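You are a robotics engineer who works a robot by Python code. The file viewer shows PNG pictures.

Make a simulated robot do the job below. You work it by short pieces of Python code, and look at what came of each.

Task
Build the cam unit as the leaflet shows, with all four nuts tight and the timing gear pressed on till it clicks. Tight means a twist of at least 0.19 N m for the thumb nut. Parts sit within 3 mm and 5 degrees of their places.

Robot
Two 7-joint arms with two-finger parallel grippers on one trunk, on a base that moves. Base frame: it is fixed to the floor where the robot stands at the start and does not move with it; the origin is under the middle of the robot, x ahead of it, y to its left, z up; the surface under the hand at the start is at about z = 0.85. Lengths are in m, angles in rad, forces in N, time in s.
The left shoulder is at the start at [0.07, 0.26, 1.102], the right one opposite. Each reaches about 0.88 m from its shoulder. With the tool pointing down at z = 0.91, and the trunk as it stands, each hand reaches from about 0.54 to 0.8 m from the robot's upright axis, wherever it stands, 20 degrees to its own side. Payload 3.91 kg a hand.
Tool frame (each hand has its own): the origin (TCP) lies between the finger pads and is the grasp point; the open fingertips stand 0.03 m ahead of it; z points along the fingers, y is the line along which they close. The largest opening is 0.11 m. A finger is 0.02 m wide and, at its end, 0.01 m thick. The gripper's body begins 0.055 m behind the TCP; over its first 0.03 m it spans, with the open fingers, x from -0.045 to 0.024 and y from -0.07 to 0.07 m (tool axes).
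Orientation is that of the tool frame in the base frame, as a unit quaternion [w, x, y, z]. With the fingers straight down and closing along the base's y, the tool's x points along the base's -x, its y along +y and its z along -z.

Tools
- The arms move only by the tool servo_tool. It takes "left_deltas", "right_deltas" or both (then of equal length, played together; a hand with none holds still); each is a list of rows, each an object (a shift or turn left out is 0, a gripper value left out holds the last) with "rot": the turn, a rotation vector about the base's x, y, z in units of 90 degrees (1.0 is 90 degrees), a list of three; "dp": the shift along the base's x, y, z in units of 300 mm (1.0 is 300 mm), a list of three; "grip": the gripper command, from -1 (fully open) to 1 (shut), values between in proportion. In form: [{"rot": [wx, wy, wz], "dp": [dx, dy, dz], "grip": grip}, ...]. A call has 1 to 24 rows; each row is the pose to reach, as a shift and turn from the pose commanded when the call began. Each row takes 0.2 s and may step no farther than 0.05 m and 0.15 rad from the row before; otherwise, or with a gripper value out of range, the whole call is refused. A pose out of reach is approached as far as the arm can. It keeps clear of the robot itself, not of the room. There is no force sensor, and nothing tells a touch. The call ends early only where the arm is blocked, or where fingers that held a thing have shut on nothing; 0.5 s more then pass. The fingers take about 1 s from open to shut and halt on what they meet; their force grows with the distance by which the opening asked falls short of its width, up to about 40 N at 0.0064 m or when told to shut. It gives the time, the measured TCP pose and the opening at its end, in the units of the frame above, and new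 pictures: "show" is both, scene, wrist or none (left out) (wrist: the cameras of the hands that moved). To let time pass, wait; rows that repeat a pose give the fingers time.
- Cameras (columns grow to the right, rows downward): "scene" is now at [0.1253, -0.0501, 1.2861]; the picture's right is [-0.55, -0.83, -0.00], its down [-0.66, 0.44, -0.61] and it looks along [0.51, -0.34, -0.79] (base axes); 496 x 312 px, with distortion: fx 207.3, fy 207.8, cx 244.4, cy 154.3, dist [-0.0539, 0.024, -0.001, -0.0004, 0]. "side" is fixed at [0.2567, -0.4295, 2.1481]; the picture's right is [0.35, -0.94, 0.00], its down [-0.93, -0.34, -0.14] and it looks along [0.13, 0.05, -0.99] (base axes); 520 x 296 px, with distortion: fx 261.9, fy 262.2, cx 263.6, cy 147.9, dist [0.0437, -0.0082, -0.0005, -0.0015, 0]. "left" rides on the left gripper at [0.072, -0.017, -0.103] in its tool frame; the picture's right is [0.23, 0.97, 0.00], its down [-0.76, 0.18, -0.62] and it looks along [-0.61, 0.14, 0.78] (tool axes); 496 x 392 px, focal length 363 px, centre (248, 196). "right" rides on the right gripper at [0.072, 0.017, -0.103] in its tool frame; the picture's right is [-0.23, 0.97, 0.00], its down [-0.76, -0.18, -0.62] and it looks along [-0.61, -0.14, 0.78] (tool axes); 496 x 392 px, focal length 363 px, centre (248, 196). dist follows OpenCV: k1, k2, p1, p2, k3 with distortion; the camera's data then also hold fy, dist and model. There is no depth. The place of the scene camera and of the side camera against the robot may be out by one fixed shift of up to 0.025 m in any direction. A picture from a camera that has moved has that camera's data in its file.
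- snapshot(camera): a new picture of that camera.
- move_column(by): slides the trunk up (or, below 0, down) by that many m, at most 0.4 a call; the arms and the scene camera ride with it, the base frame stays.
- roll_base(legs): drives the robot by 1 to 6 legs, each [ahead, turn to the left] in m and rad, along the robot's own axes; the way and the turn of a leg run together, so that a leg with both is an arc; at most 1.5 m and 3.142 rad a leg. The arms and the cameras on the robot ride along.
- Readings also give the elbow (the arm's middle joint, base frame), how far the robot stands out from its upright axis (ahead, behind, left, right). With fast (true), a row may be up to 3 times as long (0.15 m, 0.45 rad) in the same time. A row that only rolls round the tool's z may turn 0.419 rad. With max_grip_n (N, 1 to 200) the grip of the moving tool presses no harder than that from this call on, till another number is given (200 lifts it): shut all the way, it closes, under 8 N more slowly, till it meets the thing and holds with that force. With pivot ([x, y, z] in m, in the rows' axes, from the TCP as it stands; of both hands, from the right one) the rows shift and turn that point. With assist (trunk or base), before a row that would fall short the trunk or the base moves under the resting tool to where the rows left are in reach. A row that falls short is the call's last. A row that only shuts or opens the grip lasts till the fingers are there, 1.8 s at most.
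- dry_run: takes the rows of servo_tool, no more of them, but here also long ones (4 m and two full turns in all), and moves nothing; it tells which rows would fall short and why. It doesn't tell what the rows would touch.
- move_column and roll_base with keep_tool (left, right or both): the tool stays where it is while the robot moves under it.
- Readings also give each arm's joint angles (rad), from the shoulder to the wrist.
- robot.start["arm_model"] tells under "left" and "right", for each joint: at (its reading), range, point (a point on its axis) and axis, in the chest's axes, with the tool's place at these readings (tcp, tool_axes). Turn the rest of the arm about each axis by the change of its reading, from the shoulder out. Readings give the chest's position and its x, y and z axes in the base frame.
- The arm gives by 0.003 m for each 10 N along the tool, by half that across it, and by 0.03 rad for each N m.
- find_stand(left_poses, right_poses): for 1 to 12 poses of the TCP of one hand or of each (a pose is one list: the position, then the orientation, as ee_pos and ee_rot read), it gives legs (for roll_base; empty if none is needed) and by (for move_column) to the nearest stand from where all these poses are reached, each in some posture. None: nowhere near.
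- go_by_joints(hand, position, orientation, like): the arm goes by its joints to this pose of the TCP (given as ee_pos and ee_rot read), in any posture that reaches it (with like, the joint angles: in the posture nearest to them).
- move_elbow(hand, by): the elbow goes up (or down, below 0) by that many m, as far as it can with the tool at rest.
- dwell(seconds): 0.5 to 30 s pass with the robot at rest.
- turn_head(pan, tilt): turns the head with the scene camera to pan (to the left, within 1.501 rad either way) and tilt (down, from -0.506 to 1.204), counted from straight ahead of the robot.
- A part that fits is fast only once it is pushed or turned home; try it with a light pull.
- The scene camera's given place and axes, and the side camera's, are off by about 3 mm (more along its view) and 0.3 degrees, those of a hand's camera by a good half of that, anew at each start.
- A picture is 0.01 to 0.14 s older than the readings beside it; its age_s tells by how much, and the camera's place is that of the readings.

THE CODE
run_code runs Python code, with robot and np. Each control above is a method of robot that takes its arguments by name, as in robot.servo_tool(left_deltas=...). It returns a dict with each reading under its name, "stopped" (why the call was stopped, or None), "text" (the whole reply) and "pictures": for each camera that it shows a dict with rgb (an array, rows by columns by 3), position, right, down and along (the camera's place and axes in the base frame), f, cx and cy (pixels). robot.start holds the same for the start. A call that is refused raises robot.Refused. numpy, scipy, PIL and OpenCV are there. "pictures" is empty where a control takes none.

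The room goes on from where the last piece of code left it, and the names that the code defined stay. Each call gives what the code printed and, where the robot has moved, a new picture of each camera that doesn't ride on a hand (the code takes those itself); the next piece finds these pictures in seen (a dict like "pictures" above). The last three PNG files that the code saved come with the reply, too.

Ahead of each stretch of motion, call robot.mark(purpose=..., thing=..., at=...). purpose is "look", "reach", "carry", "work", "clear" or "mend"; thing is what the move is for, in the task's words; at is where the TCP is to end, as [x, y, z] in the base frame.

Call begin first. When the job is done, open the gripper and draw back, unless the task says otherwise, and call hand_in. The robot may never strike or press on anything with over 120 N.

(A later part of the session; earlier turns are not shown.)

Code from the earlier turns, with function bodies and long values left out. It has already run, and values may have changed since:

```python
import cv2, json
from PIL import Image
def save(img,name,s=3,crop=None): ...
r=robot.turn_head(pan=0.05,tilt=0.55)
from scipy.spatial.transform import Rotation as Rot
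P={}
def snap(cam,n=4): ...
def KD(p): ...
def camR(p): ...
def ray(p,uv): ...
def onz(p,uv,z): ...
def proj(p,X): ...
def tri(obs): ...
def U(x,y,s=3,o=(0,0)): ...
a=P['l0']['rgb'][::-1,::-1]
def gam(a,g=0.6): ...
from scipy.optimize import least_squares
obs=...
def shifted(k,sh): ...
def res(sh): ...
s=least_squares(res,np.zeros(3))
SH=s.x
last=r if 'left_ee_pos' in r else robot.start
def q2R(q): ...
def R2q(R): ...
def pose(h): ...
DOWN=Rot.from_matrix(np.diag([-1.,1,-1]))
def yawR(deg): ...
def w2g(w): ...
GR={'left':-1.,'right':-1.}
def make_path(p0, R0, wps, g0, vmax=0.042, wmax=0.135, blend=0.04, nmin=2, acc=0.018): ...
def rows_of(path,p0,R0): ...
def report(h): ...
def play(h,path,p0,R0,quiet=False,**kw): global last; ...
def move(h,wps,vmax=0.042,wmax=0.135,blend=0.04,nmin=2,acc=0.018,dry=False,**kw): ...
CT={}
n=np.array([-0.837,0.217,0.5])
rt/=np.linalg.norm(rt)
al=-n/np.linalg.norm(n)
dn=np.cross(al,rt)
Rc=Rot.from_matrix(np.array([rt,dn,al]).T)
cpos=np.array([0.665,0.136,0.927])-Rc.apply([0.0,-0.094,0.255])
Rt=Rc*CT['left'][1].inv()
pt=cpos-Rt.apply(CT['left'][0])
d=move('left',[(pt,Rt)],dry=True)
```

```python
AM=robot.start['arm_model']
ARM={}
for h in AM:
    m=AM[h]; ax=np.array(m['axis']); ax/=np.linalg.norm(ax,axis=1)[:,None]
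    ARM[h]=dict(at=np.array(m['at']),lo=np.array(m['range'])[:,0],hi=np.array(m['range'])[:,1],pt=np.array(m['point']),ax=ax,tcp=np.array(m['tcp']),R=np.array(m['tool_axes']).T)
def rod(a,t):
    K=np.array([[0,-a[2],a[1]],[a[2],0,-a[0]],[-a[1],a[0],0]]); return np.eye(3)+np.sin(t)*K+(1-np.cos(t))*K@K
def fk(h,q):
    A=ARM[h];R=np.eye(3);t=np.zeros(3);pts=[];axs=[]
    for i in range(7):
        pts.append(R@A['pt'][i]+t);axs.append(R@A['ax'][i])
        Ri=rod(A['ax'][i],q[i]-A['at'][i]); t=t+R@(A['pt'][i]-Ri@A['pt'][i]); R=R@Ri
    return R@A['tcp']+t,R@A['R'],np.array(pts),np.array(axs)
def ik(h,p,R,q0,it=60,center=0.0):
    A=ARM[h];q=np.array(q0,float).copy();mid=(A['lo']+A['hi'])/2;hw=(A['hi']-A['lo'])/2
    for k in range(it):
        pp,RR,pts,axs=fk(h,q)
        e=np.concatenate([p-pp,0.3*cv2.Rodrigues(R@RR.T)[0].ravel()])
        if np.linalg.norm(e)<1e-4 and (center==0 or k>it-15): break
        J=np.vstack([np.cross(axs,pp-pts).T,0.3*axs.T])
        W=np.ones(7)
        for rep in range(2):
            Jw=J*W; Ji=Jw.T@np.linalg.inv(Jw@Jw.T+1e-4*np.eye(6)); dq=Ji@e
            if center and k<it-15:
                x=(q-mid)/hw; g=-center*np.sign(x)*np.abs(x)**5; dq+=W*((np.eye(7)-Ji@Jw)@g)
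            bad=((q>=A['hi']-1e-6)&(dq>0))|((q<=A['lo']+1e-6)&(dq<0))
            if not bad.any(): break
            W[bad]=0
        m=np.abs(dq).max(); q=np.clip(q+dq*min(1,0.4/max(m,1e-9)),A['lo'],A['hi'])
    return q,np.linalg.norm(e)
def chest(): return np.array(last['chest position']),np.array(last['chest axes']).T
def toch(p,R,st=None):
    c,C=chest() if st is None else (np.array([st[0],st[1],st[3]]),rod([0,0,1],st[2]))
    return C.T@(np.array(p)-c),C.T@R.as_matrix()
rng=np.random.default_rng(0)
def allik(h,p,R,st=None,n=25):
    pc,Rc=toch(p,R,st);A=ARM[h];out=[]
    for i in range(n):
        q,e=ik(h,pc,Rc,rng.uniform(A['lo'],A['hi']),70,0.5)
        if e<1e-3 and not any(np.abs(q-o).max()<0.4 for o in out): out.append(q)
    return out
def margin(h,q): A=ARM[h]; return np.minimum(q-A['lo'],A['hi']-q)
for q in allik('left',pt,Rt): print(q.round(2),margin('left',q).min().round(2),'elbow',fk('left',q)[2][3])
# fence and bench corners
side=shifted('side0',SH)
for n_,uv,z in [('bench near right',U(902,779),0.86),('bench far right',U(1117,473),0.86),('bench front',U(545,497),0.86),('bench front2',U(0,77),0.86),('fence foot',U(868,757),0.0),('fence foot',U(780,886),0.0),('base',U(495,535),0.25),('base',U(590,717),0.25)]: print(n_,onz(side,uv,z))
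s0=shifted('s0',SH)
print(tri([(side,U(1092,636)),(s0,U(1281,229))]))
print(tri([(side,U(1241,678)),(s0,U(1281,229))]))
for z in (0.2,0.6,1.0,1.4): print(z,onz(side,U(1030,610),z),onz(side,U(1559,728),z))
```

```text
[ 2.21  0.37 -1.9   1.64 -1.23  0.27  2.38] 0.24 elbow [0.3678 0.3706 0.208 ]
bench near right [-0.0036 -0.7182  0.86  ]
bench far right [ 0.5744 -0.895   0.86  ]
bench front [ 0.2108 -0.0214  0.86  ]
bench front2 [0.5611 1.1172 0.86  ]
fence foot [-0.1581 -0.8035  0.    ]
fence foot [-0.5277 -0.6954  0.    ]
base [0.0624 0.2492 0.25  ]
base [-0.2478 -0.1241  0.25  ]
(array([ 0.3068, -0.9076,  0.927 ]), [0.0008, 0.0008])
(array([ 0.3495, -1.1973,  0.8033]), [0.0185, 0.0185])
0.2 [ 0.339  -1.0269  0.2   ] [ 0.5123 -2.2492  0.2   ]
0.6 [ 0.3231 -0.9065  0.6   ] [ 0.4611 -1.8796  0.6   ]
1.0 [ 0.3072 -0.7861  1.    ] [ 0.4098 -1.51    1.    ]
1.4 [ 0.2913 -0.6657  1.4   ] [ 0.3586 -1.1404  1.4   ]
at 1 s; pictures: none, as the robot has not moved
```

```python
def track(h,path,q=None,st=None,center=0.0):
    q=np.array(last[h+'_joint angles']) if q is None else q; qs=[];es=[]
    for p,R,g in path:
        pc,Rc=toch(p,R,st); q,e=ik(h,pc,Rc,q,40,center); qs.append(q);es.append(e)
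    return np.array(qs),np.array(es)
p0,R0=pose('left')
up=np.array([0.483,-0.125,0.866]); BR=np.array([0.59,-0.005,0.862])
cells={i+1:BR+rt*(0.365-0.104*(i%4))+up*(0.195 if i<4 else 0.068) for i in range(8)}
for roll in (-20,-35,-50,-65,-90,20,50):
    Rc2=Rc*Rot.from_euler('z',roll,degrees=True); cpos=(cells[7]+up*0.01)-Rc2.apply([0.0,-0.06,0.27])
    Rt=Rc2*CT['left'][1].inv(); pt=cpos-Rt.apply(CT['left'][0])
    qs,es=track('left',make_path(p0,R0,[(pt,Rt)],-1))
    pp=dict(P['l0']); M=Rc2.as_matrix(); pp.update(position=cpos,right=M[:,0],down=M[:,1],along=M[:,2])
    print(roll,pt,es.max().round(4),qs[-1].round(2),{k:tuple(proj(pp,v)[0].round().astype(int).tolist()) for k,v in cells.items() if k in(2,3,4,6,7,8)})
```

```text
-20 [0.5783 0.1787 1.0439] 0.0961 [ 2.6   0.21 -2.57  2.   -0.37  0.24 -3.  ] {2: (326, 311), 3: (194, 263), 4: (63, 215), 6: (384, 151), 7: (253, 103), 8: (121, 55)}
-35 [0.5783 0.1916 1.0384] 0.0719 [ 2.53  0.4  -2.57  1.96 -0.3   0.28 -3.  ] {2: (272, 324), 3: (158, 244), 4: (43, 164), 6: (370, 185), 7: (256, 104), 8: (141, 24)}
-50 [0.5764 0.203  1.0303] 0.0461 [ 2.46  0.58 -2.57  1.95 -0.2   0.28 -3.  ] {2: (217, 324), 3: (127, 216), 4: (38, 109), 6: (348, 214), 7: (258, 107), 8: (168, 0)}
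-65 [0.5726 0.2119 1.0201] 0.0206 [ 2.38  0.75 -2.57  1.97 -0.09  0.24 -3.  ] {2: (165, 309), 3: (105, 182), 4: (46, 55), 6: (319, 236), 7: (260, 110), 8: (201, -17)}
-90 [0.5629 0.2199 1.0004] 0.0 [ 1.98  1.08 -2.16  2.06 -0.11  0.08 -2.99] {2: (91, 255), 3: (91, 115), 4: (91, -25), 6: (261, 255), 7: (261, 115), 8: (261, -25)}
20 [0.5688 0.1431 1.0436] 0.1435 [ 2.72 -0.35 -2.57  2.19 -0.53  0.   -3.  ] {2: (433, 215), 3: (302, 263), 4: (170, 311), 6: (375, 55), 7: (243, 103), 8: (112, 151)}
50 [0.5553 0.1231 1.0295] 0.2094 [ 2.74 -0.4  -2.57  2.26 -0.65 -0.11 -3.  ] {2: (459, 109), 3: (369, 216), 4: (279, 324), 6: (328, 0), 7: (238, 107), 8: (148, 214)}
at 1 s; pictures: none, as the robot has not moved
```

```python
import time
T={'valve':(0.285,-0.17,0.93),'nutD':(0.261,-0.084,0.892),'shaft':(0.41,-0.335,0.92),'unitL':(0.27,-0.32,1.0),'unitR':(0.19,-0.48,1.0),'unitHi':(0.25,-0.39,1.06),'cap1':(0.58,-0.555,0.895),'cap2':(0.28,-0.70,0.895),'nutB':(0.518,-0.829,0.892)}
t0=time.time()
for st in [(-0.02,-0.24,np.radians(-17),1.40)]:
    for k,p in T.items():
        for q in allik('right',p,yawR(-17),st,12):
            el=rod([0,0,1],st[2])@fk('right',q)[2][3]+np.array([st[0],st[1],st[3]])
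            print(k,q.round(2),margin('right',q).min().round(2),'elbow',el.round(2))
print(time.time()-t0)
d=robot.find_stand(right_poses=[list(p)+R2q(yawR(-17)) for p in T.values()]); print(d['text'])
```

```text
valve [ 0.18 -0.3  -1.16  1.53  0.17 -1.88  1.02] 0.1 elbow [ 0.08 -0.4   1.06]
shaft [ 0.34 -0.19 -0.8   1.45  0.41 -1.85  0.41] 0.16 elbow [ 0.13 -0.46  1.06]
shaft [ 1.48 -0.27 -2.34  1.4  -0.82  0.03 -3.  ] 0.0 elbow [ 0.35 -0.5   1.34]
unitR [ 1.46  0.22 -2.18  2.45 -1.22 -0.55 -2.54] 0.06 elbow [ 0.31 -0.67  1.34]
unitHi [ 1.67 -0.03 -2.03  2.32 -1.15 -0.23 -2.44] 0.2 elbow [ 0.34 -0.58  1.42]
cap1 [ 0.93 -0.15 -0.17  0.36 -0.17 -1.29  0.38] 0.25 elbow [ 0.29 -0.54  1.2 ]
cap2 [ 1.2  -0.4   1.91  1.71  1.13 -0.41 -2.85] 0.0 elbow [ 0.32 -0.49  1.26]
cap2 [ 0.06  0.07  0.16  1.79  0.19 -1.87 -0.35] 0.14 elbow [ 0.01 -0.55  1.03]
cap2 [ 1.    0.87 -1.58  1.71 -1.15 -0.42  2.33] 0.31 elbow [ 0.11 -0.83  1.25]
1.2586123943328857
legs: None
by: None
at 1 s; pictures: scene, side
```

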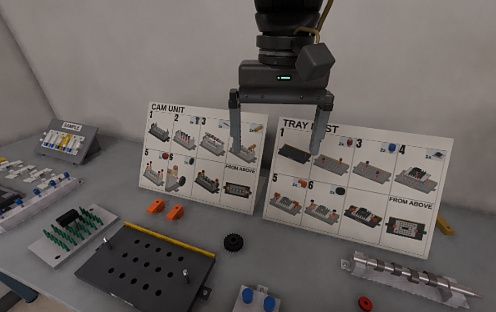

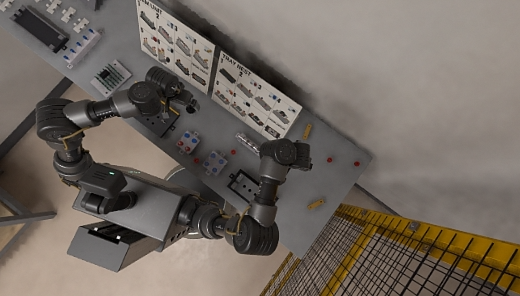

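```python
def rodv(a,t):
    K=np.array([[0,-a[2],a[1]],[a[2],0,-a[0]],[-a[1],a[0],0]]); return (np.eye(3)+np.sin(t)[:,None,None]*K+(1-np.cos(t))[:,None,None]*(K@K)).astype(np.float32)
def sample(h,N):
    A=ARM[h]; q=rng.uniform(A['lo'],A['hi'],(N,7)); R=np.tile(np.eye(3,dtype=np.float32),(N,1,1)); t=np.zeros((N,3),np.float32); Z=np.array([0,0,1.])
    for i in range(6):
        if i==3: el=R@A['pt'][3]+t
        if i==4:
            a5=R@A['ax'][4]; a6=R@A['ax'][5]; b=np.cross(a5,a6)
            d=np.arctan2(-a6[:,2],b[:,2])+A['at'][4]; q[:,4]=(d+np.pi/2)%np.pi-np.pi/2
        if i==5:
            a6=R@A['ax'][5]; tz=R@A['R'][:,2]; b=np.cross(a6,tz)
            d=np.arctan2(-b[:,2],-tz[:,2])+A['at'][5]; q[:,5]=(d+np.pi)%(2*np.pi)-np.pi
        Ri=rodv(A['ax'][i],q[:,i]-A['at'][i]); t=t+np.einsum('nij,nj->ni',R,A['pt'][i]-Ri@A['pt'][i]); R=R@Ri
    p=R@A['tcp']+t; m=np.minimum(q-A['lo'],A['hi']-q)[:,:6].min(1)
    ok=(m>0)&(p[:,2]<0.15)&(el[:,2]-p[:,2]>0.1)
    return p[ok],q[ok],m[ok],el[ok]
SS=[sample('right',500000) for i in range(8)]
Sp,Sq,Sm,Se=[np.concatenate([s_[i] for s_ in SS]) for i in range(4)]
print(len(Sp))
sh=np.array([0.07,-0.26,0]); W=Sp+[0,0,0.19]-sh; u=W/np.linalg.norm(W,axis=1)[:,None]; e=Se-sh; e=e-u*(e*u).sum(1)[:,None]
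upf=e[:,2]>0
tiles=[]
for fam in (upf&(Sq[:,1]<1.57),upf&(Sq[:,1]>=1.57),~upf):
    row=[]
    for z in (-0.53,-0.45,-0.35,-0.25,-0.15,-0.05):
        s_=fam&(abs(Sp[:,2]-z)<0.012); G=np.zeros((45,65))
        i=((0.8-Sp[s_,0])/0.02).astype(int); j=((0.3-Sp[s_,1])/0.02).astype(int); ok=(i>=0)&(i<45)&(j>=0)&(j<65)
        np.maximum.at(G,(i[ok],j[ok]),Sm[s_][ok])
        im=cv2.applyColorMap((np.clip(G/0.6,0,1)*255).astype(np.uint8),cv2.COLORMAP_JET)[:,:,::-1].copy(); im[G==0]=255
        im=cv2.resize(im,None,fx=5,fy=5,interpolation=cv2.INTER_NEAREST)
        for k in range(0,330,25): im[:,k:k+1]=128; im[k:k+1]=128
        cv2.circle(im,(75,200),4,(0,0,0),-1); cv2.circle(im,(140,182),4,(255,0,0),-1); cv2.putText(im,str(z),(3,15),0,0.5,(0,0,0),2); row.append(im)
    tiles.append(np.vstack(row))
Image.fromarray(np.hstack(tiles)).save('a.png')
```

```text
1833474
at 1 s; pictures: a.png
```

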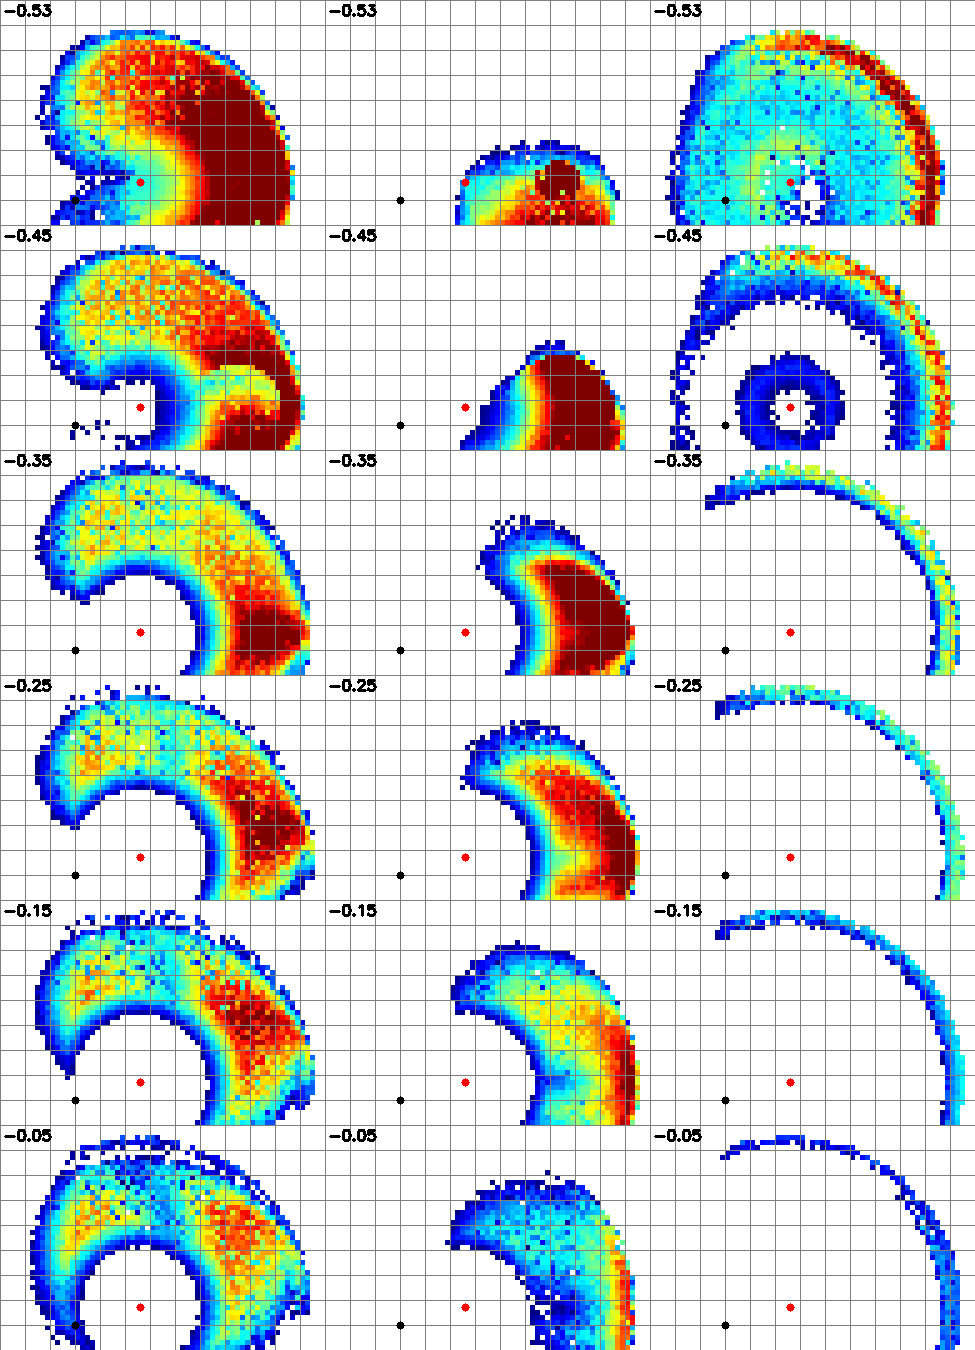

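```python
eu=np.array([0.294,0.956,0]);eu/=np.linalg.norm(eu); ev=np.array([eu[1],-eu[0],0])
def camat(h,p,R):
    M=(R*CT[h][1]).as_matrix(); return dict(position=np.array(p)+R.apply(CT[h][0]),right=M[:,0],down=M[:,1],along=M[:,2],f=363.1,cx=248.,cy=196.)
mask=np.zeros((392,496),np.uint8); cv2.fillPoly(mask,[np.array([(0,0),(495,0),(495,280),(388,150),(366,185),(403,283),(64,228),(116,130),(116,90),(85,88),(0,165)])],1)
p0,R0=pose('left'); best=[]
for i in range(6000):
    p=np.array([rng.uniform(0.5,0.65),rng.uniform(0.0,0.25),rng.uniform(1.0,1.15)]); e=[rng.uniform(-20,60),rng.uniform(-60,0),rng.uniform(-60,30)]
    if (p-BR)@n<0.11: continue
    R=Rot.from_euler('ZYX',e,degrees=True)*DOWN; c=camat('left',p,R); sc=0;ok=True
    for k in (6,7,8,3):
        uv=proj(c,[cells[k]+a*rt*0.04+b*up*0.025 for a,b in((-1,-1),(1,-1),(1,1),(-1,1))])
        if not all(0<=x<496 and 0<=y<392 and mask[int(y),int(x)] for x,y in uv): ok=False;break
        sc+=np.sqrt(cv2.contourArea(uv.astype(np.float32))/4000)/4
    if ok: best.append((sc,p,e))
best.sort(key=lambda t:-t[0]); print(len(best))
for sc,p,e in best[:25]:
    qs,es=track('left',make_path(p0,R0,[(p,Rot.from_euler('ZYX',e,degrees=True)*DOWN)],-1))
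    print(round(sc,2),p,np.round(e),es.max().round(4),qs[-1].round(2))
```

```text
16
1.11 [0.6005 0.1092 1.1242] [-20.  -5.   0.] 0.1077 [ 2.63 -0.05 -2.57  1.58 -0.32  0.89 -3.  ]
1.08 [0.5241 0.1018 1.1037] [-15. -22.  24.] 0.0192 [ 2.83 -0.28 -2.57  1.91 -0.56  0.53 -3.  ]
1.07 [0.5869 0.0751 1.1284] [-18.  -8.   8.] 0.0844 [ 2.69 -0.17 -2.57  1.61 -0.39  0.84 -3.  ]
1.06 [0.6039 0.0963 1.1263] [-15.  -1.   3.] 0.1002 [ 2.6  -0.09 -2.57  1.51 -0.37  0.99 -3.  ]
1.04 [0.5514 0.0446 1.092 ] [ -7. -18.  28.] 0.0256 [ 2.68 -0.4  -2.57  1.62 -0.7   0.76 -3.  ]
1.03 [0.5242 0.1928 1.1119] [-20. -23. -10.] 0.1126 [ 2.83  0.23 -2.57  2.12 -0.34  0.36 -3.  ]
1.02 [0.5653 0.0534 1.1252] [-15.  -7.   2.] 0.0487 [ 2.66 -0.15 -2.57  1.56 -0.32  0.93 -3.  ]
1.02 [0.5019 0.2246 1.1297] [-10. -24.   2.] 0.067 [ 2.9   0.21 -2.57  2.2  -0.56  0.33 -3.  ]
1.01 [0.5232 0.1895 1.1301] [-12. -23. -24.] 0.0938 [ 2.8   0.4  -2.57  2.02 -0.23  0.51 -3.  ]
1.0 [0.517  0.2479 1.1369] [-18. -25.   0.] 0.1171 [ 2.92  0.23 -2.57  2.24 -0.54  0.25 -3.  ]
0.99 [0.5275 0.108  1.1373] [-15. -17.   2.] 0.0475 [ 2.82 -0.03 -2.57  1.86 -0.34  0.66 -3.  ]
0.95 [0.5431 0.0727 1.1391] [-14.  -9.   9.] 0.0517 [ 2.77 -0.18 -2.57  1.68 -0.39  0.87 -3.  ]
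0.91 [0.5227 0.0029 1.0989] [ -9. -16.  16.] 0.0 [ 2.71 -0.37 -2.48  1.58 -0.59  0.83 -3.  ]
0.9 [0.5293 0.0539 1.1419] [ -4. -12.   9.] 0.0071 [ 2.75 -0.22 -2.57  1.59 -0.49  0.95 -3.  ]
0.87 [0.5236 0.035  1.1461] [-19.  -3.  15.] 0.0593 [ 2.81 -0.31 -2.57  1.6  -0.31  1.04 -3.  ]
0.85 [0.5753 0.0137 1.1367] [-3. -2. 18.] 0.0618 [ 2.63 -0.37 -2.57  1.36 -0.61  1.13 -3.  ]
at 1 s; pictures: none, as the robot has not moved
```

```python
cpos=np.array([0.665,0.136,0.927])-Rc.apply([0.0,-0.094,0.255])
Rt=Rc*CT['left'][1].inv(); pt=cpos-Rt.apply(CT['left'][0])
qg=allik('left',pt,Rt)[0]; q0=np.array(last['left_joint angles']); c,C=chest()
cl=[(c+C@fk('left',q0+(qg-q0)*f)[0]-BR)@n for f in np.linspace(0,1,11)]; print(np.round(cl,3))
assert min(cl)>0.11
robot.mark(purpose='look',thing='cam unit leaflet',at=pt.tolist())
last=robot.go_by_joints(hand='left',position=pt.tolist(),orientation=R2q(Rt),like=qg.tolist()); print(last['text'])
P['l1']=snap('left',8)
p,R=pose('left'); print(R.inv().apply(P['l1']['position']-p))
save(gam(P['l1']['rgb'][::-1,::-1],0.8),'a.png',3,(0,90,496,392))
```

```text
[0.272 0.254 0.237 0.22  0.203 0.188 0.173 0.159 0.147 0.135 0.126]
t: 7.6
left_ee_pos: [0.6028, 0.1503, 1.0662]
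left_ee_rot: [0.183, 0.235, 0.954, -0.004]
left_width: 0.11
left_joint angles: [2.196, 0.374, -1.878, 1.623, -1.257, 0.267, 2.365]
left_elbow: [0.3703, 0.3694, 1.3064]
right_ee_pos: [0.3831, -0.5047, 1.1914]
right_ee_rot: [0.0, -0.001, 1.0, 0.0]
right_width: 0.1102
right_joint angles: [-0.101, 2.562, 0.154, 1.635, -1.443, 0.979, 1.841]
right_elbow: [0.1342, -0.4636, 1.4138]
trunk travel left (down, up): [-0.612, 0.328]
robot x, y, heading: [0.0007, -0.0018, 0.001]
stands out: [0.649, 0.284, 0.444, 0.575]
chest position: [-0.0, -0.0009, 1.102]
chest axes: [[1.0, 0.0, 0.0], [0.0, 1.0, 0.0004], [0.0, -0.0004, 1.0]]
head pan, tilt: [0.049, 0.552]
[ 0.0739 -0.0153 -0.1039]
at 8 s; pictures: scene, side, a.png
```

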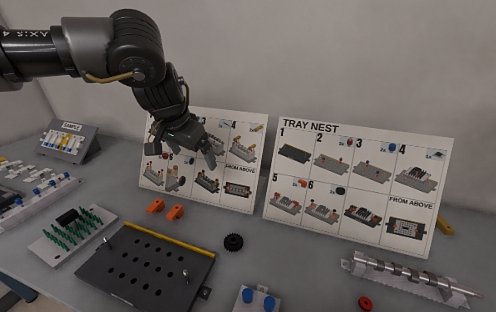

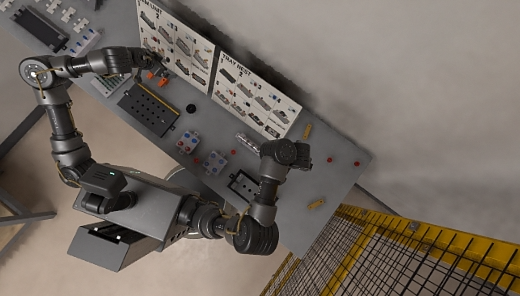

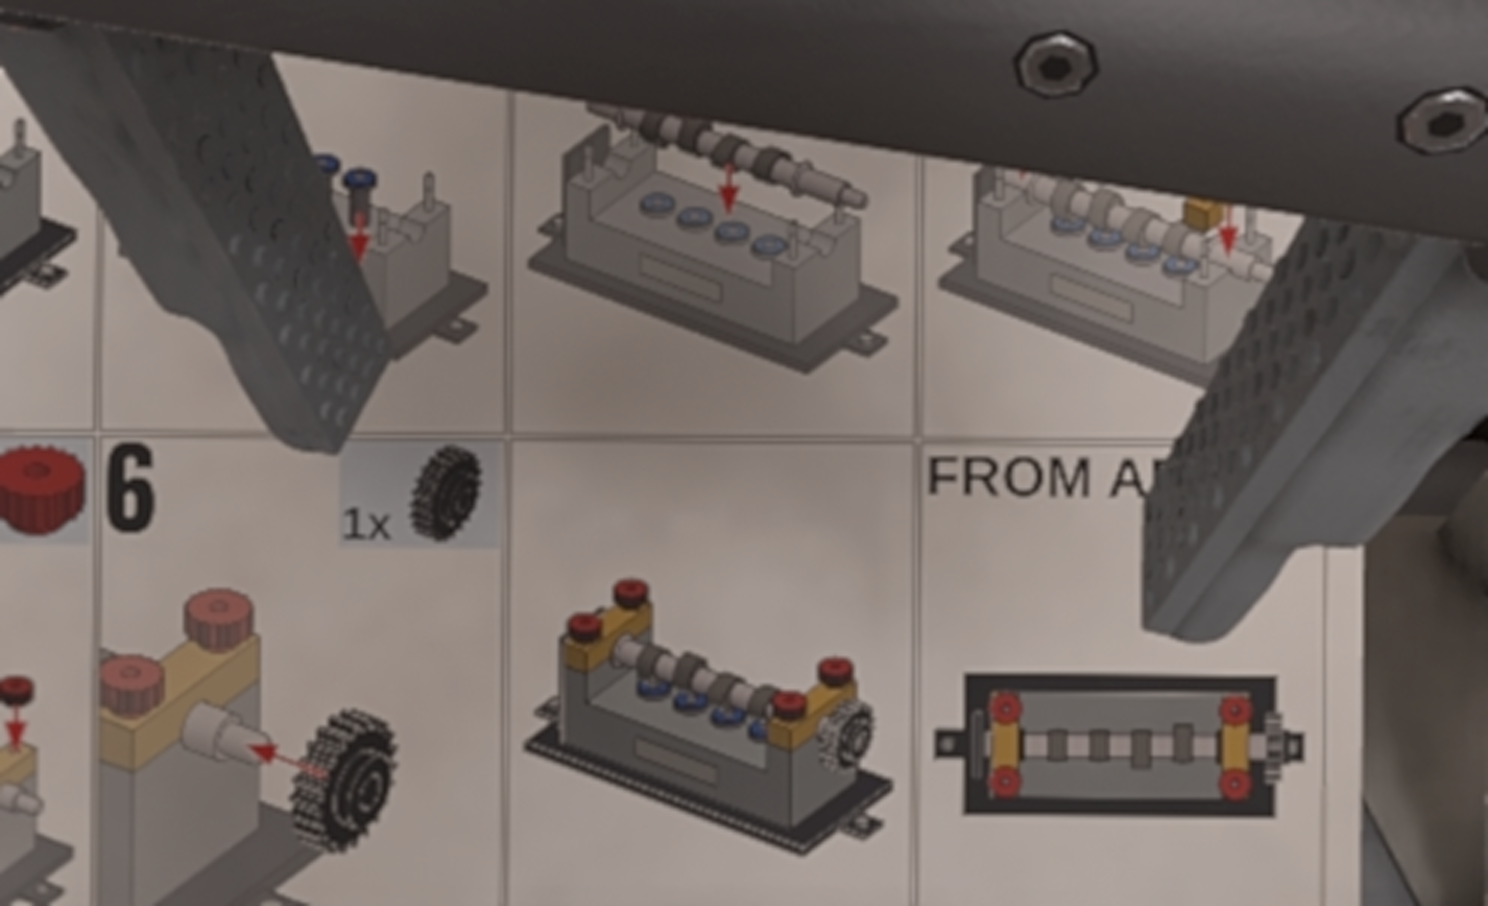

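```python
a=gam(P['l1']['rgb'][::-1,::-1],0.7)
save(a,'a.png',10,(305,300,445,375))
save(a,'b.png',10,(170,275,305,385))
save(a,'c.png',10,(170,115,305,220))
```

```text
at 8 s; pictures: a.png, b.png, c.png
```

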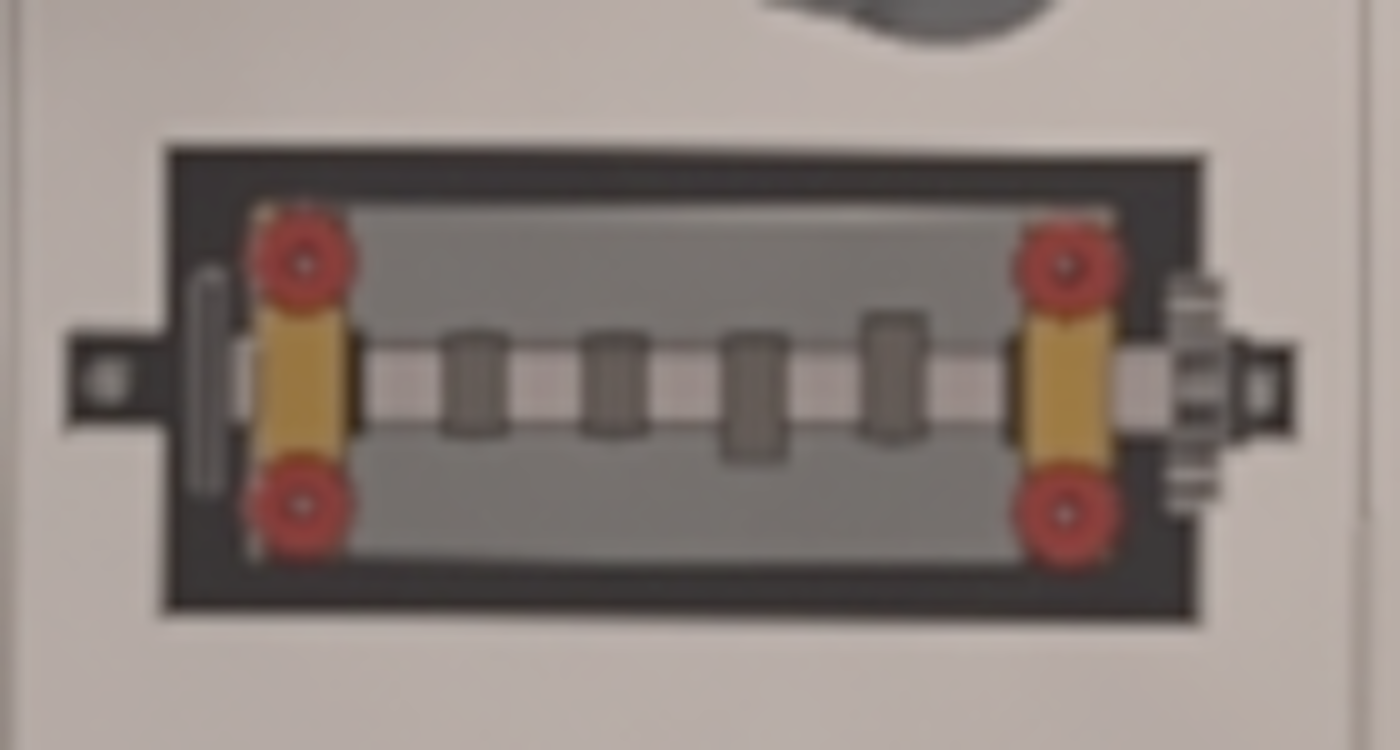

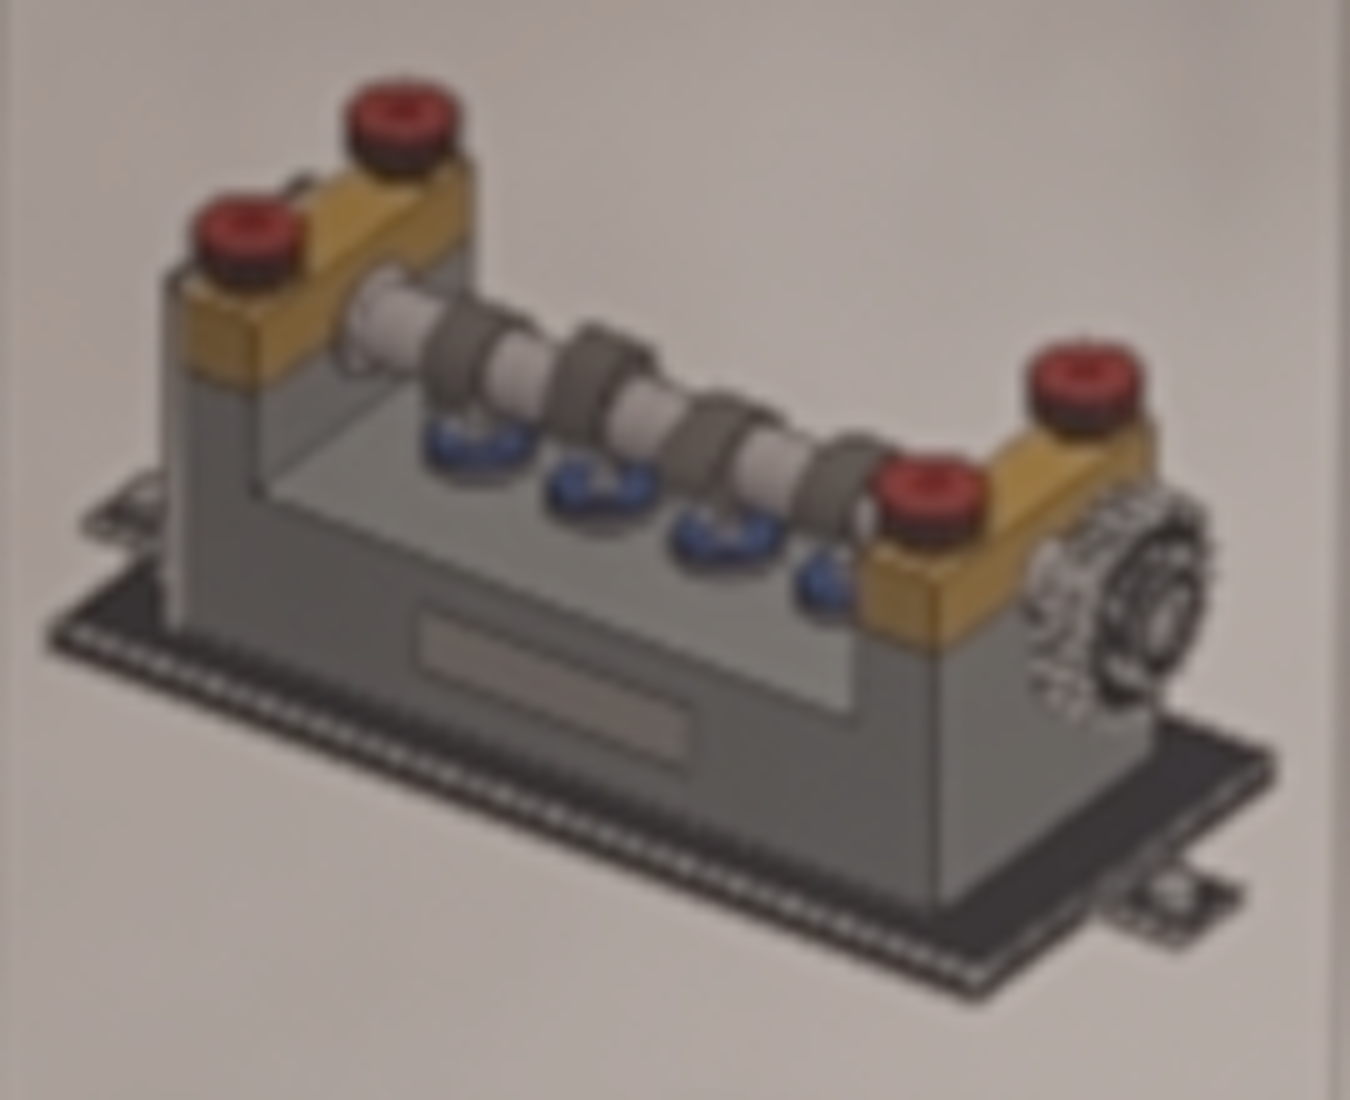

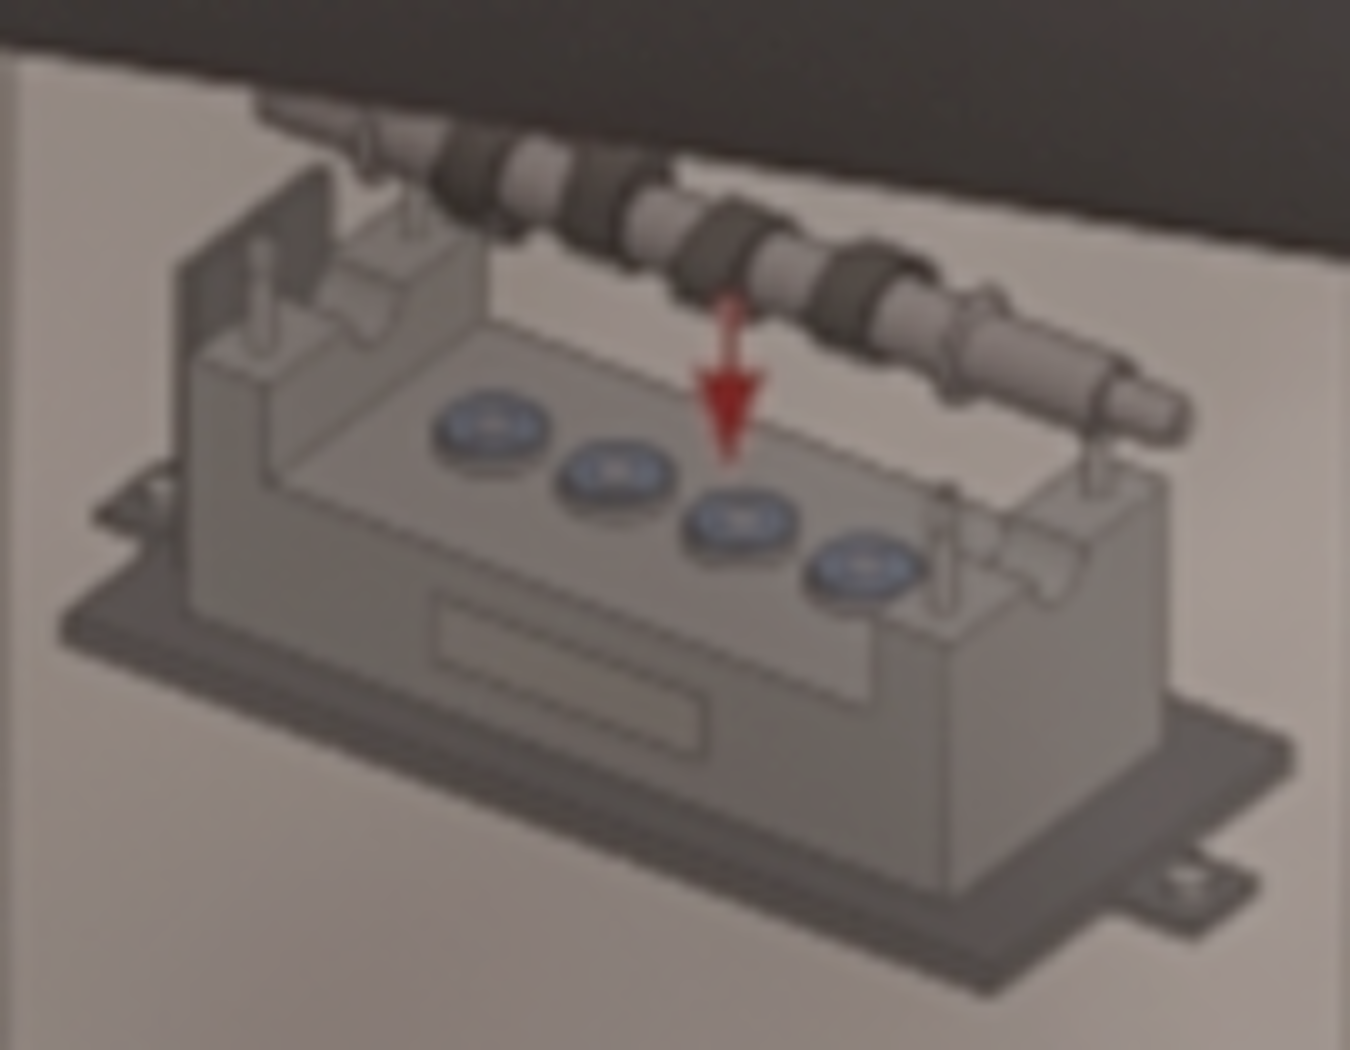

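```python
from scipy.spatial import cKDTree
def uv2(u,v,z): return eu*u+ev*v+np.array([0,0,z])
def touv(p): return np.array([p@eu,p@ev,p[2]])
s0=shifted('s0',SH); s1=shifted('s1',SH); side=shifted('side0',SH)
C7=lambda x,y:U(x,y,7,(215,105))
for nm,uv,z in [('studLB',C7(678,410),0.935),('studLF',C7(765,562),0.935),('studRB',C7(1135,292),0.935),('studRF',C7(1245,420),0.935),('h1',C7(803,497),0.912),('h4',C7(1051,428),0.912),('v1',C7(153,606),0.905),('v2',C7(308,568),0.905),('v3',C7(198,756),0.905),('v4',C7(359,712),0.905),('shL',C7(143,232),0.895),('shR',C7(690,120),0.895),('cap2a',C7(1243,50),0.873),('cap2b',C7(1279,136),0.873)]:
    X=onz(s0,uv,z); print(nm,X,touv(X))
print(tri([(s0,C7(803,497)),(side,U(734,559))]),tri([(s0,C7(153,606)),(side,U(639,466))]),tri([(s0,C7(359,712)),(side,U(644,510))]))
for z in (0,0.5,1.0,1.4): print('frame',onz(side,U(168,643),z))
sel=upf; tree=cKDTree(Sp[sel]); Fm=Sm[sel]; Fe=Se[sel]; Fq=Sq[sel]
TU={'valve':(-0.079,0.322,0.93),'nutD':(-0.004,0.275,0.892),'shaft':(-0.2,0.49,0.92),'LF':(-0.215,0.325,1.0),'RF':(-0.385,0.325,1.0),'RFhi':(-0.385,0.325,1.04),'cap1':(-0.36,0.718,0.895),'cap2':(-0.587,0.473,0.895),'nutB':(-0.64,0.739,0.892)}
def evalst(B,phi,H,T=TU):
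    C=rod([0,0,1],np.radians(phi-17.1)); c=uv2(B[0],B[1],H); out={}
    for k,t in T.items():
        idx=np.array(tree.query_ball_point(C.T@(uv2(*t)-c),0.018),int)
        if len(idx): idx=idx[(Fe[idx]@C.T+c)@eu>-0.66]
        out[k]=round(float(Fm[idx].max()),2) if len(idx) else -1
    return out
resu=[]
for phi in (15,30,45,60):
  for H in (1.3,1.35,1.4,1.425):
    for Su in (-0.45,-0.5,-0.55):
      for Sv in (0.12,0.15,0.18,0.21):
        a=np.radians(phi-75); B=(Su-0.269*np.sin(a),Sv-0.269*np.cos(a))
        if B[0]<-0.42: continue
        o=evalst(B,phi,H); resu.append((min(o.values()),phi,H,Su,Sv,np.round(B,3),o))
resu.sort(key=lambda t:-t[0])
for x in resu[:14]: print(x)
```

```text
studLB [ 0.2644 -0.3207  0.935 ] [-0.2288  0.347   0.935 ]
studLF [ 0.2116 -0.3035  0.935 ] [-0.2279  0.2915  0.935 ]
studRB [ 0.2133 -0.4839  0.935 ] [-0.3999  0.3461  0.935 ]
studRF [ 0.1617 -0.4675  0.935 ] [-0.3993  0.292   0.935 ]
h1 [ 0.2264 -0.3465  0.912 ] [-0.2646  0.3182  0.912 ]
h4 [ 0.1985 -0.4356  0.912 ] [-0.358   0.3178  0.912 ]
v1 [ 0.3114 -0.1572  0.905 ] [-0.0588  0.3438  0.905 ]
v2 [ 0.296 -0.204  0.905] [-0.108   0.3429  0.905 ]
v3 [ 0.2642 -0.1426  0.905 ] [-0.0586  0.2944  0.905 ]
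v4 [ 0.2495 -0.1886  0.905 ] [-0.107   0.2939  0.905 ]
shL [ 0.4503 -0.2399  0.895 ] [-0.097   0.5009  0.895 ]
shR [ 0.38   -0.4567  0.895 ] [-0.3248  0.4975  0.895 ]
cap2a [ 0.2871 -0.7254  0.873 ] [-0.609   0.4876  0.873 ]
cap2b [ 0.2457 -0.6871  0.873 ] [-0.5845  0.4368  0.873 ]
(array([ 0.2262, -0.3519,  0.9055]), [0.0019, 0.0019]) (array([ 0.3102, -0.1571,  0.9067]), [0.0005, 0.0005]) (array([ 0.2485, -0.1897,  0.904 ]), [0.0015, 0.0015])
frame [-0.5073  1.0167  0.    ]
frame [-0.3296  0.6807  0.5   ]
frame [-0.1519  0.3446  1.    ]
frame [-0.0098  0.0757  1.4   ]
(0.1, 45, 1.425, -0.55, 0.15, array([-0.416, -0.083]), {'valve': 0.4, 'nutD': 0.1, 'shaft': 0.44, 'LF': 0.43, 'RF': 0.24, 'RFhi': 0.14, 'cap1': 0.18, 'cap2': 0.31, 'nutB': 0.32})
(0.08, 45, 1.425, -0.55, 0.18, array([-0.416, -0.053]), {'valve': 0.4, 'nutD': 0.11, 'shaft': 0.45, 'LF': 0.39, 'RF': 0.19, 'RFhi': 0.08, 'cap1': 0.42, 'cap2': 0.35, 'nutB': 0.62})
(0.05, 30, 1.425, -0.5, 0.15, array([-0.31, -0.04]), {'valve': 0.29, 'nutD': 0.09, 'shaft': 0.48, 'LF': 0.41, 'RF': 0.15, 'RFhi': 0.05, 'cap1': 0.28, 'cap2': 0.38, 'nutB': 0.14})
(0.05, 45, 1.35, -0.55, 0.12, array([-0.416, -0.113]), {'valve': 0.39, 'nutD': 0.21, 'shaft': 0.43, 'LF': 0.39, 'RF': 0.13, 'RFhi': 0.05, 'cap1': 0.17, 'cap2': 0.32, 'nutB': 0.31})
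(0.05, 45, 1.4, -0.55, 0.15, array([-0.416, -0.083]), {'valve': 0.41, 'nutD': 0.18, 'shaft': 0.5, 'LF': 0.43, 'RF': 0.19, 'RFhi': 0.05, 'cap1': 0.37, 'cap2': 0.33, 'nutB': 0.42})
(0.05, 45, 1.425, -0.5, 0.15, array([-0.366, -0.083]), {'valve': 0.46, 'nutD': 0.29, 'shaft': 0.47, 'LF': 0.42, 'RF': 0.15, 'RFhi': 0.05, 'cap1': 0.36, 'cap2': 0.31, 'nutB': 0.29})
(0.02, 45, 1.4, -0.55, 0.12, array([-0.416, -0.113]), {'valve': 0.43, 'nutD': 0.18, 'shaft': 0.48, 'LF': 0.38, 'RF': 0.23, 'RFhi': 0.13, 'cap1': 0.02, 'cap2': 0.38, 'nutB': 0.11})
(0.01, 45, 1.3, -0.55, 0.12, array([-0.416, -0.113]), {'valve': 0.35, 'nutD': 0.25, 'shaft': 0.43, 'LF': 0.4, 'RF': 0.05, 'RFhi': 0.01, 'cap1': 0.28, 'cap2': 0.4, 'nutB': 0.41})
(0.01, 45, 1.425, -0.55, 0.21, array([-0.416, -0.023]), {'valve': 0.35, 'nutD': 0.08, 'shaft': 0.43, 'LF': 0.33, 'RF': 0.15, 'RFhi': 0.01, 'cap1': 0.57, 'cap2': 0.31, 'nutB': 0.68})
(0.0, 30, 1.3, -0.55, 0.12, array([-0.36, -0.07]), {'valve': 0.26, 'nutD': 0.0, 'shaft': 0.37, 'LF': 0.46, 'RF': 0.06, 'RFhi': 0.0, 'cap1': 0.22, 'cap2': 0.4, 'nutB': 0.39})
(0.0, 45, 1.4, -0.5, 0.15, array([-0.366, -0.083]), {'valve': 0.4, 'nutD': 0.32, 'shaft': 0.49, 'LF': 0.41, 'RF': 0.08, 'RFhi': 0.0, 'cap1': 0.47, 'cap2': 0.31, 'nutB': 0.27})
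(-1, 15, 1.3, -0.45, 0.12, array([-0.217, -0.015]), {'valve': 0.21, 'nutD': 0.03, 'shaft': 0.38, 'LF': 0.2, 'RF': -1, 'RFhi': -1, 'cap1': 0.39, 'cap2': 0.41, 'nutB': 0.14})
(-1, 15, 1.3, -0.45, 0.15, array([-0.217,  0.015]), {'valve': 0.17, 'nutD': -1, 'shaft': 0.42, 'LF': 0.15, 'RF': -1, 'RFhi': -1, 'cap1': 0.4, 'cap2': 0.3, 'nutB': 0.39})
(-1, 15, 1.3, -0.45, 0.18, array([-0.217,  0.045]), {'valve': 0.13, 'nutD': -1, 'shaft': 0.43, 'LF': 0.09, 'RF': -1, 'RFhi': -1, 'cap1': 0.4, 'cap2': 0.39, 'nutB': 0.42})
at 8 s; pictures: none, as the robot has not moved
```

```python
for cam,k in (('right','r0'),('scene','s1'),('side','side0'),('left','l1')):
    p=snap(cam,1); print(cam,p['position'],P[k]['position'],p['right'],P[k]['right'],p['along'],P[k]['along'])
for h in ('left','right'):
    c,C=chest(); f=fk(h,np.array(last[h+'_joint angles'])); print(h,c+C@f[0],last[h+'_ee_pos'])
print(pt, P['l1']['position'], cpos)
pr=snap('right',8)
g=lambda a:cv2.cvtColor(a,cv2.COLOR_RGB2GRAY).astype(np.float32)
print(cv2.phaseCorrelate(g(pr['rgb'])[0:200,140:380],g(P['r0']['rgb'])[0:200,140:380]))
P['s2']=snap('scene',8); P['side1']=snap('side',8)
save(gam(P['side1']['rgb'],0.7),'a.png',5,(0,130,320,296))
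save(gam(P['s2']['rgb'],0.7),'b.png',8,(330,235,496,312))
```

```text
right [ 0.3104 -0.488   1.2949] [ 0.3103 -0.4875  1.2952] [0.2271 0.9739 0.0009] [0.2271 0.9739 0.0006] [ 0.6073 -0.1409 -0.7819] [ 0.6074 -0.1412 -0.7818]
scene [0.161  0.0049 1.322 ] [0.1611 0.0051 1.3228] [ 0.0486 -0.9988 -0.0004] [ 0.0485 -0.9988 -0.0002] [ 0.8511  0.0416 -0.5234] [ 0.851   0.0414 -0.5235]
side [ 0.2567 -0.4295  2.1481] [ 0.2567 -0.4295  2.1481] [ 0.3452 -0.9385  0.    ] [ 0.3452 -0.9385  0.    ] [ 0.1308  0.0481 -0.9902] [ 0.1308  0.0481 -0.9902]
left [0.499  0.1795 1.1359] [0.499  0.1795 1.1359] [ 0.2536  0.9673 -0.0028] [ 0.2536  0.9673 -0.0028] [ 0.8345 -0.2202 -0.505 ] [ 0.8345 -0.2202 -0.505 ]
left [0.6022 0.151  1.0671] [0.6028, 0.1503, 1.0662]
right [ 0.383  -0.5047  1.1928] [0.3831, -0.5047, 1.1914]
[0.6022 0.1517 1.066 ] [0.499  0.1795 1.1359] [0.4969 0.1795 1.136 ]
((-0.35435610800657, -0.020330246111370798), 1.0046996320088704)
at 8 s; pictures: a.png, b.png
```

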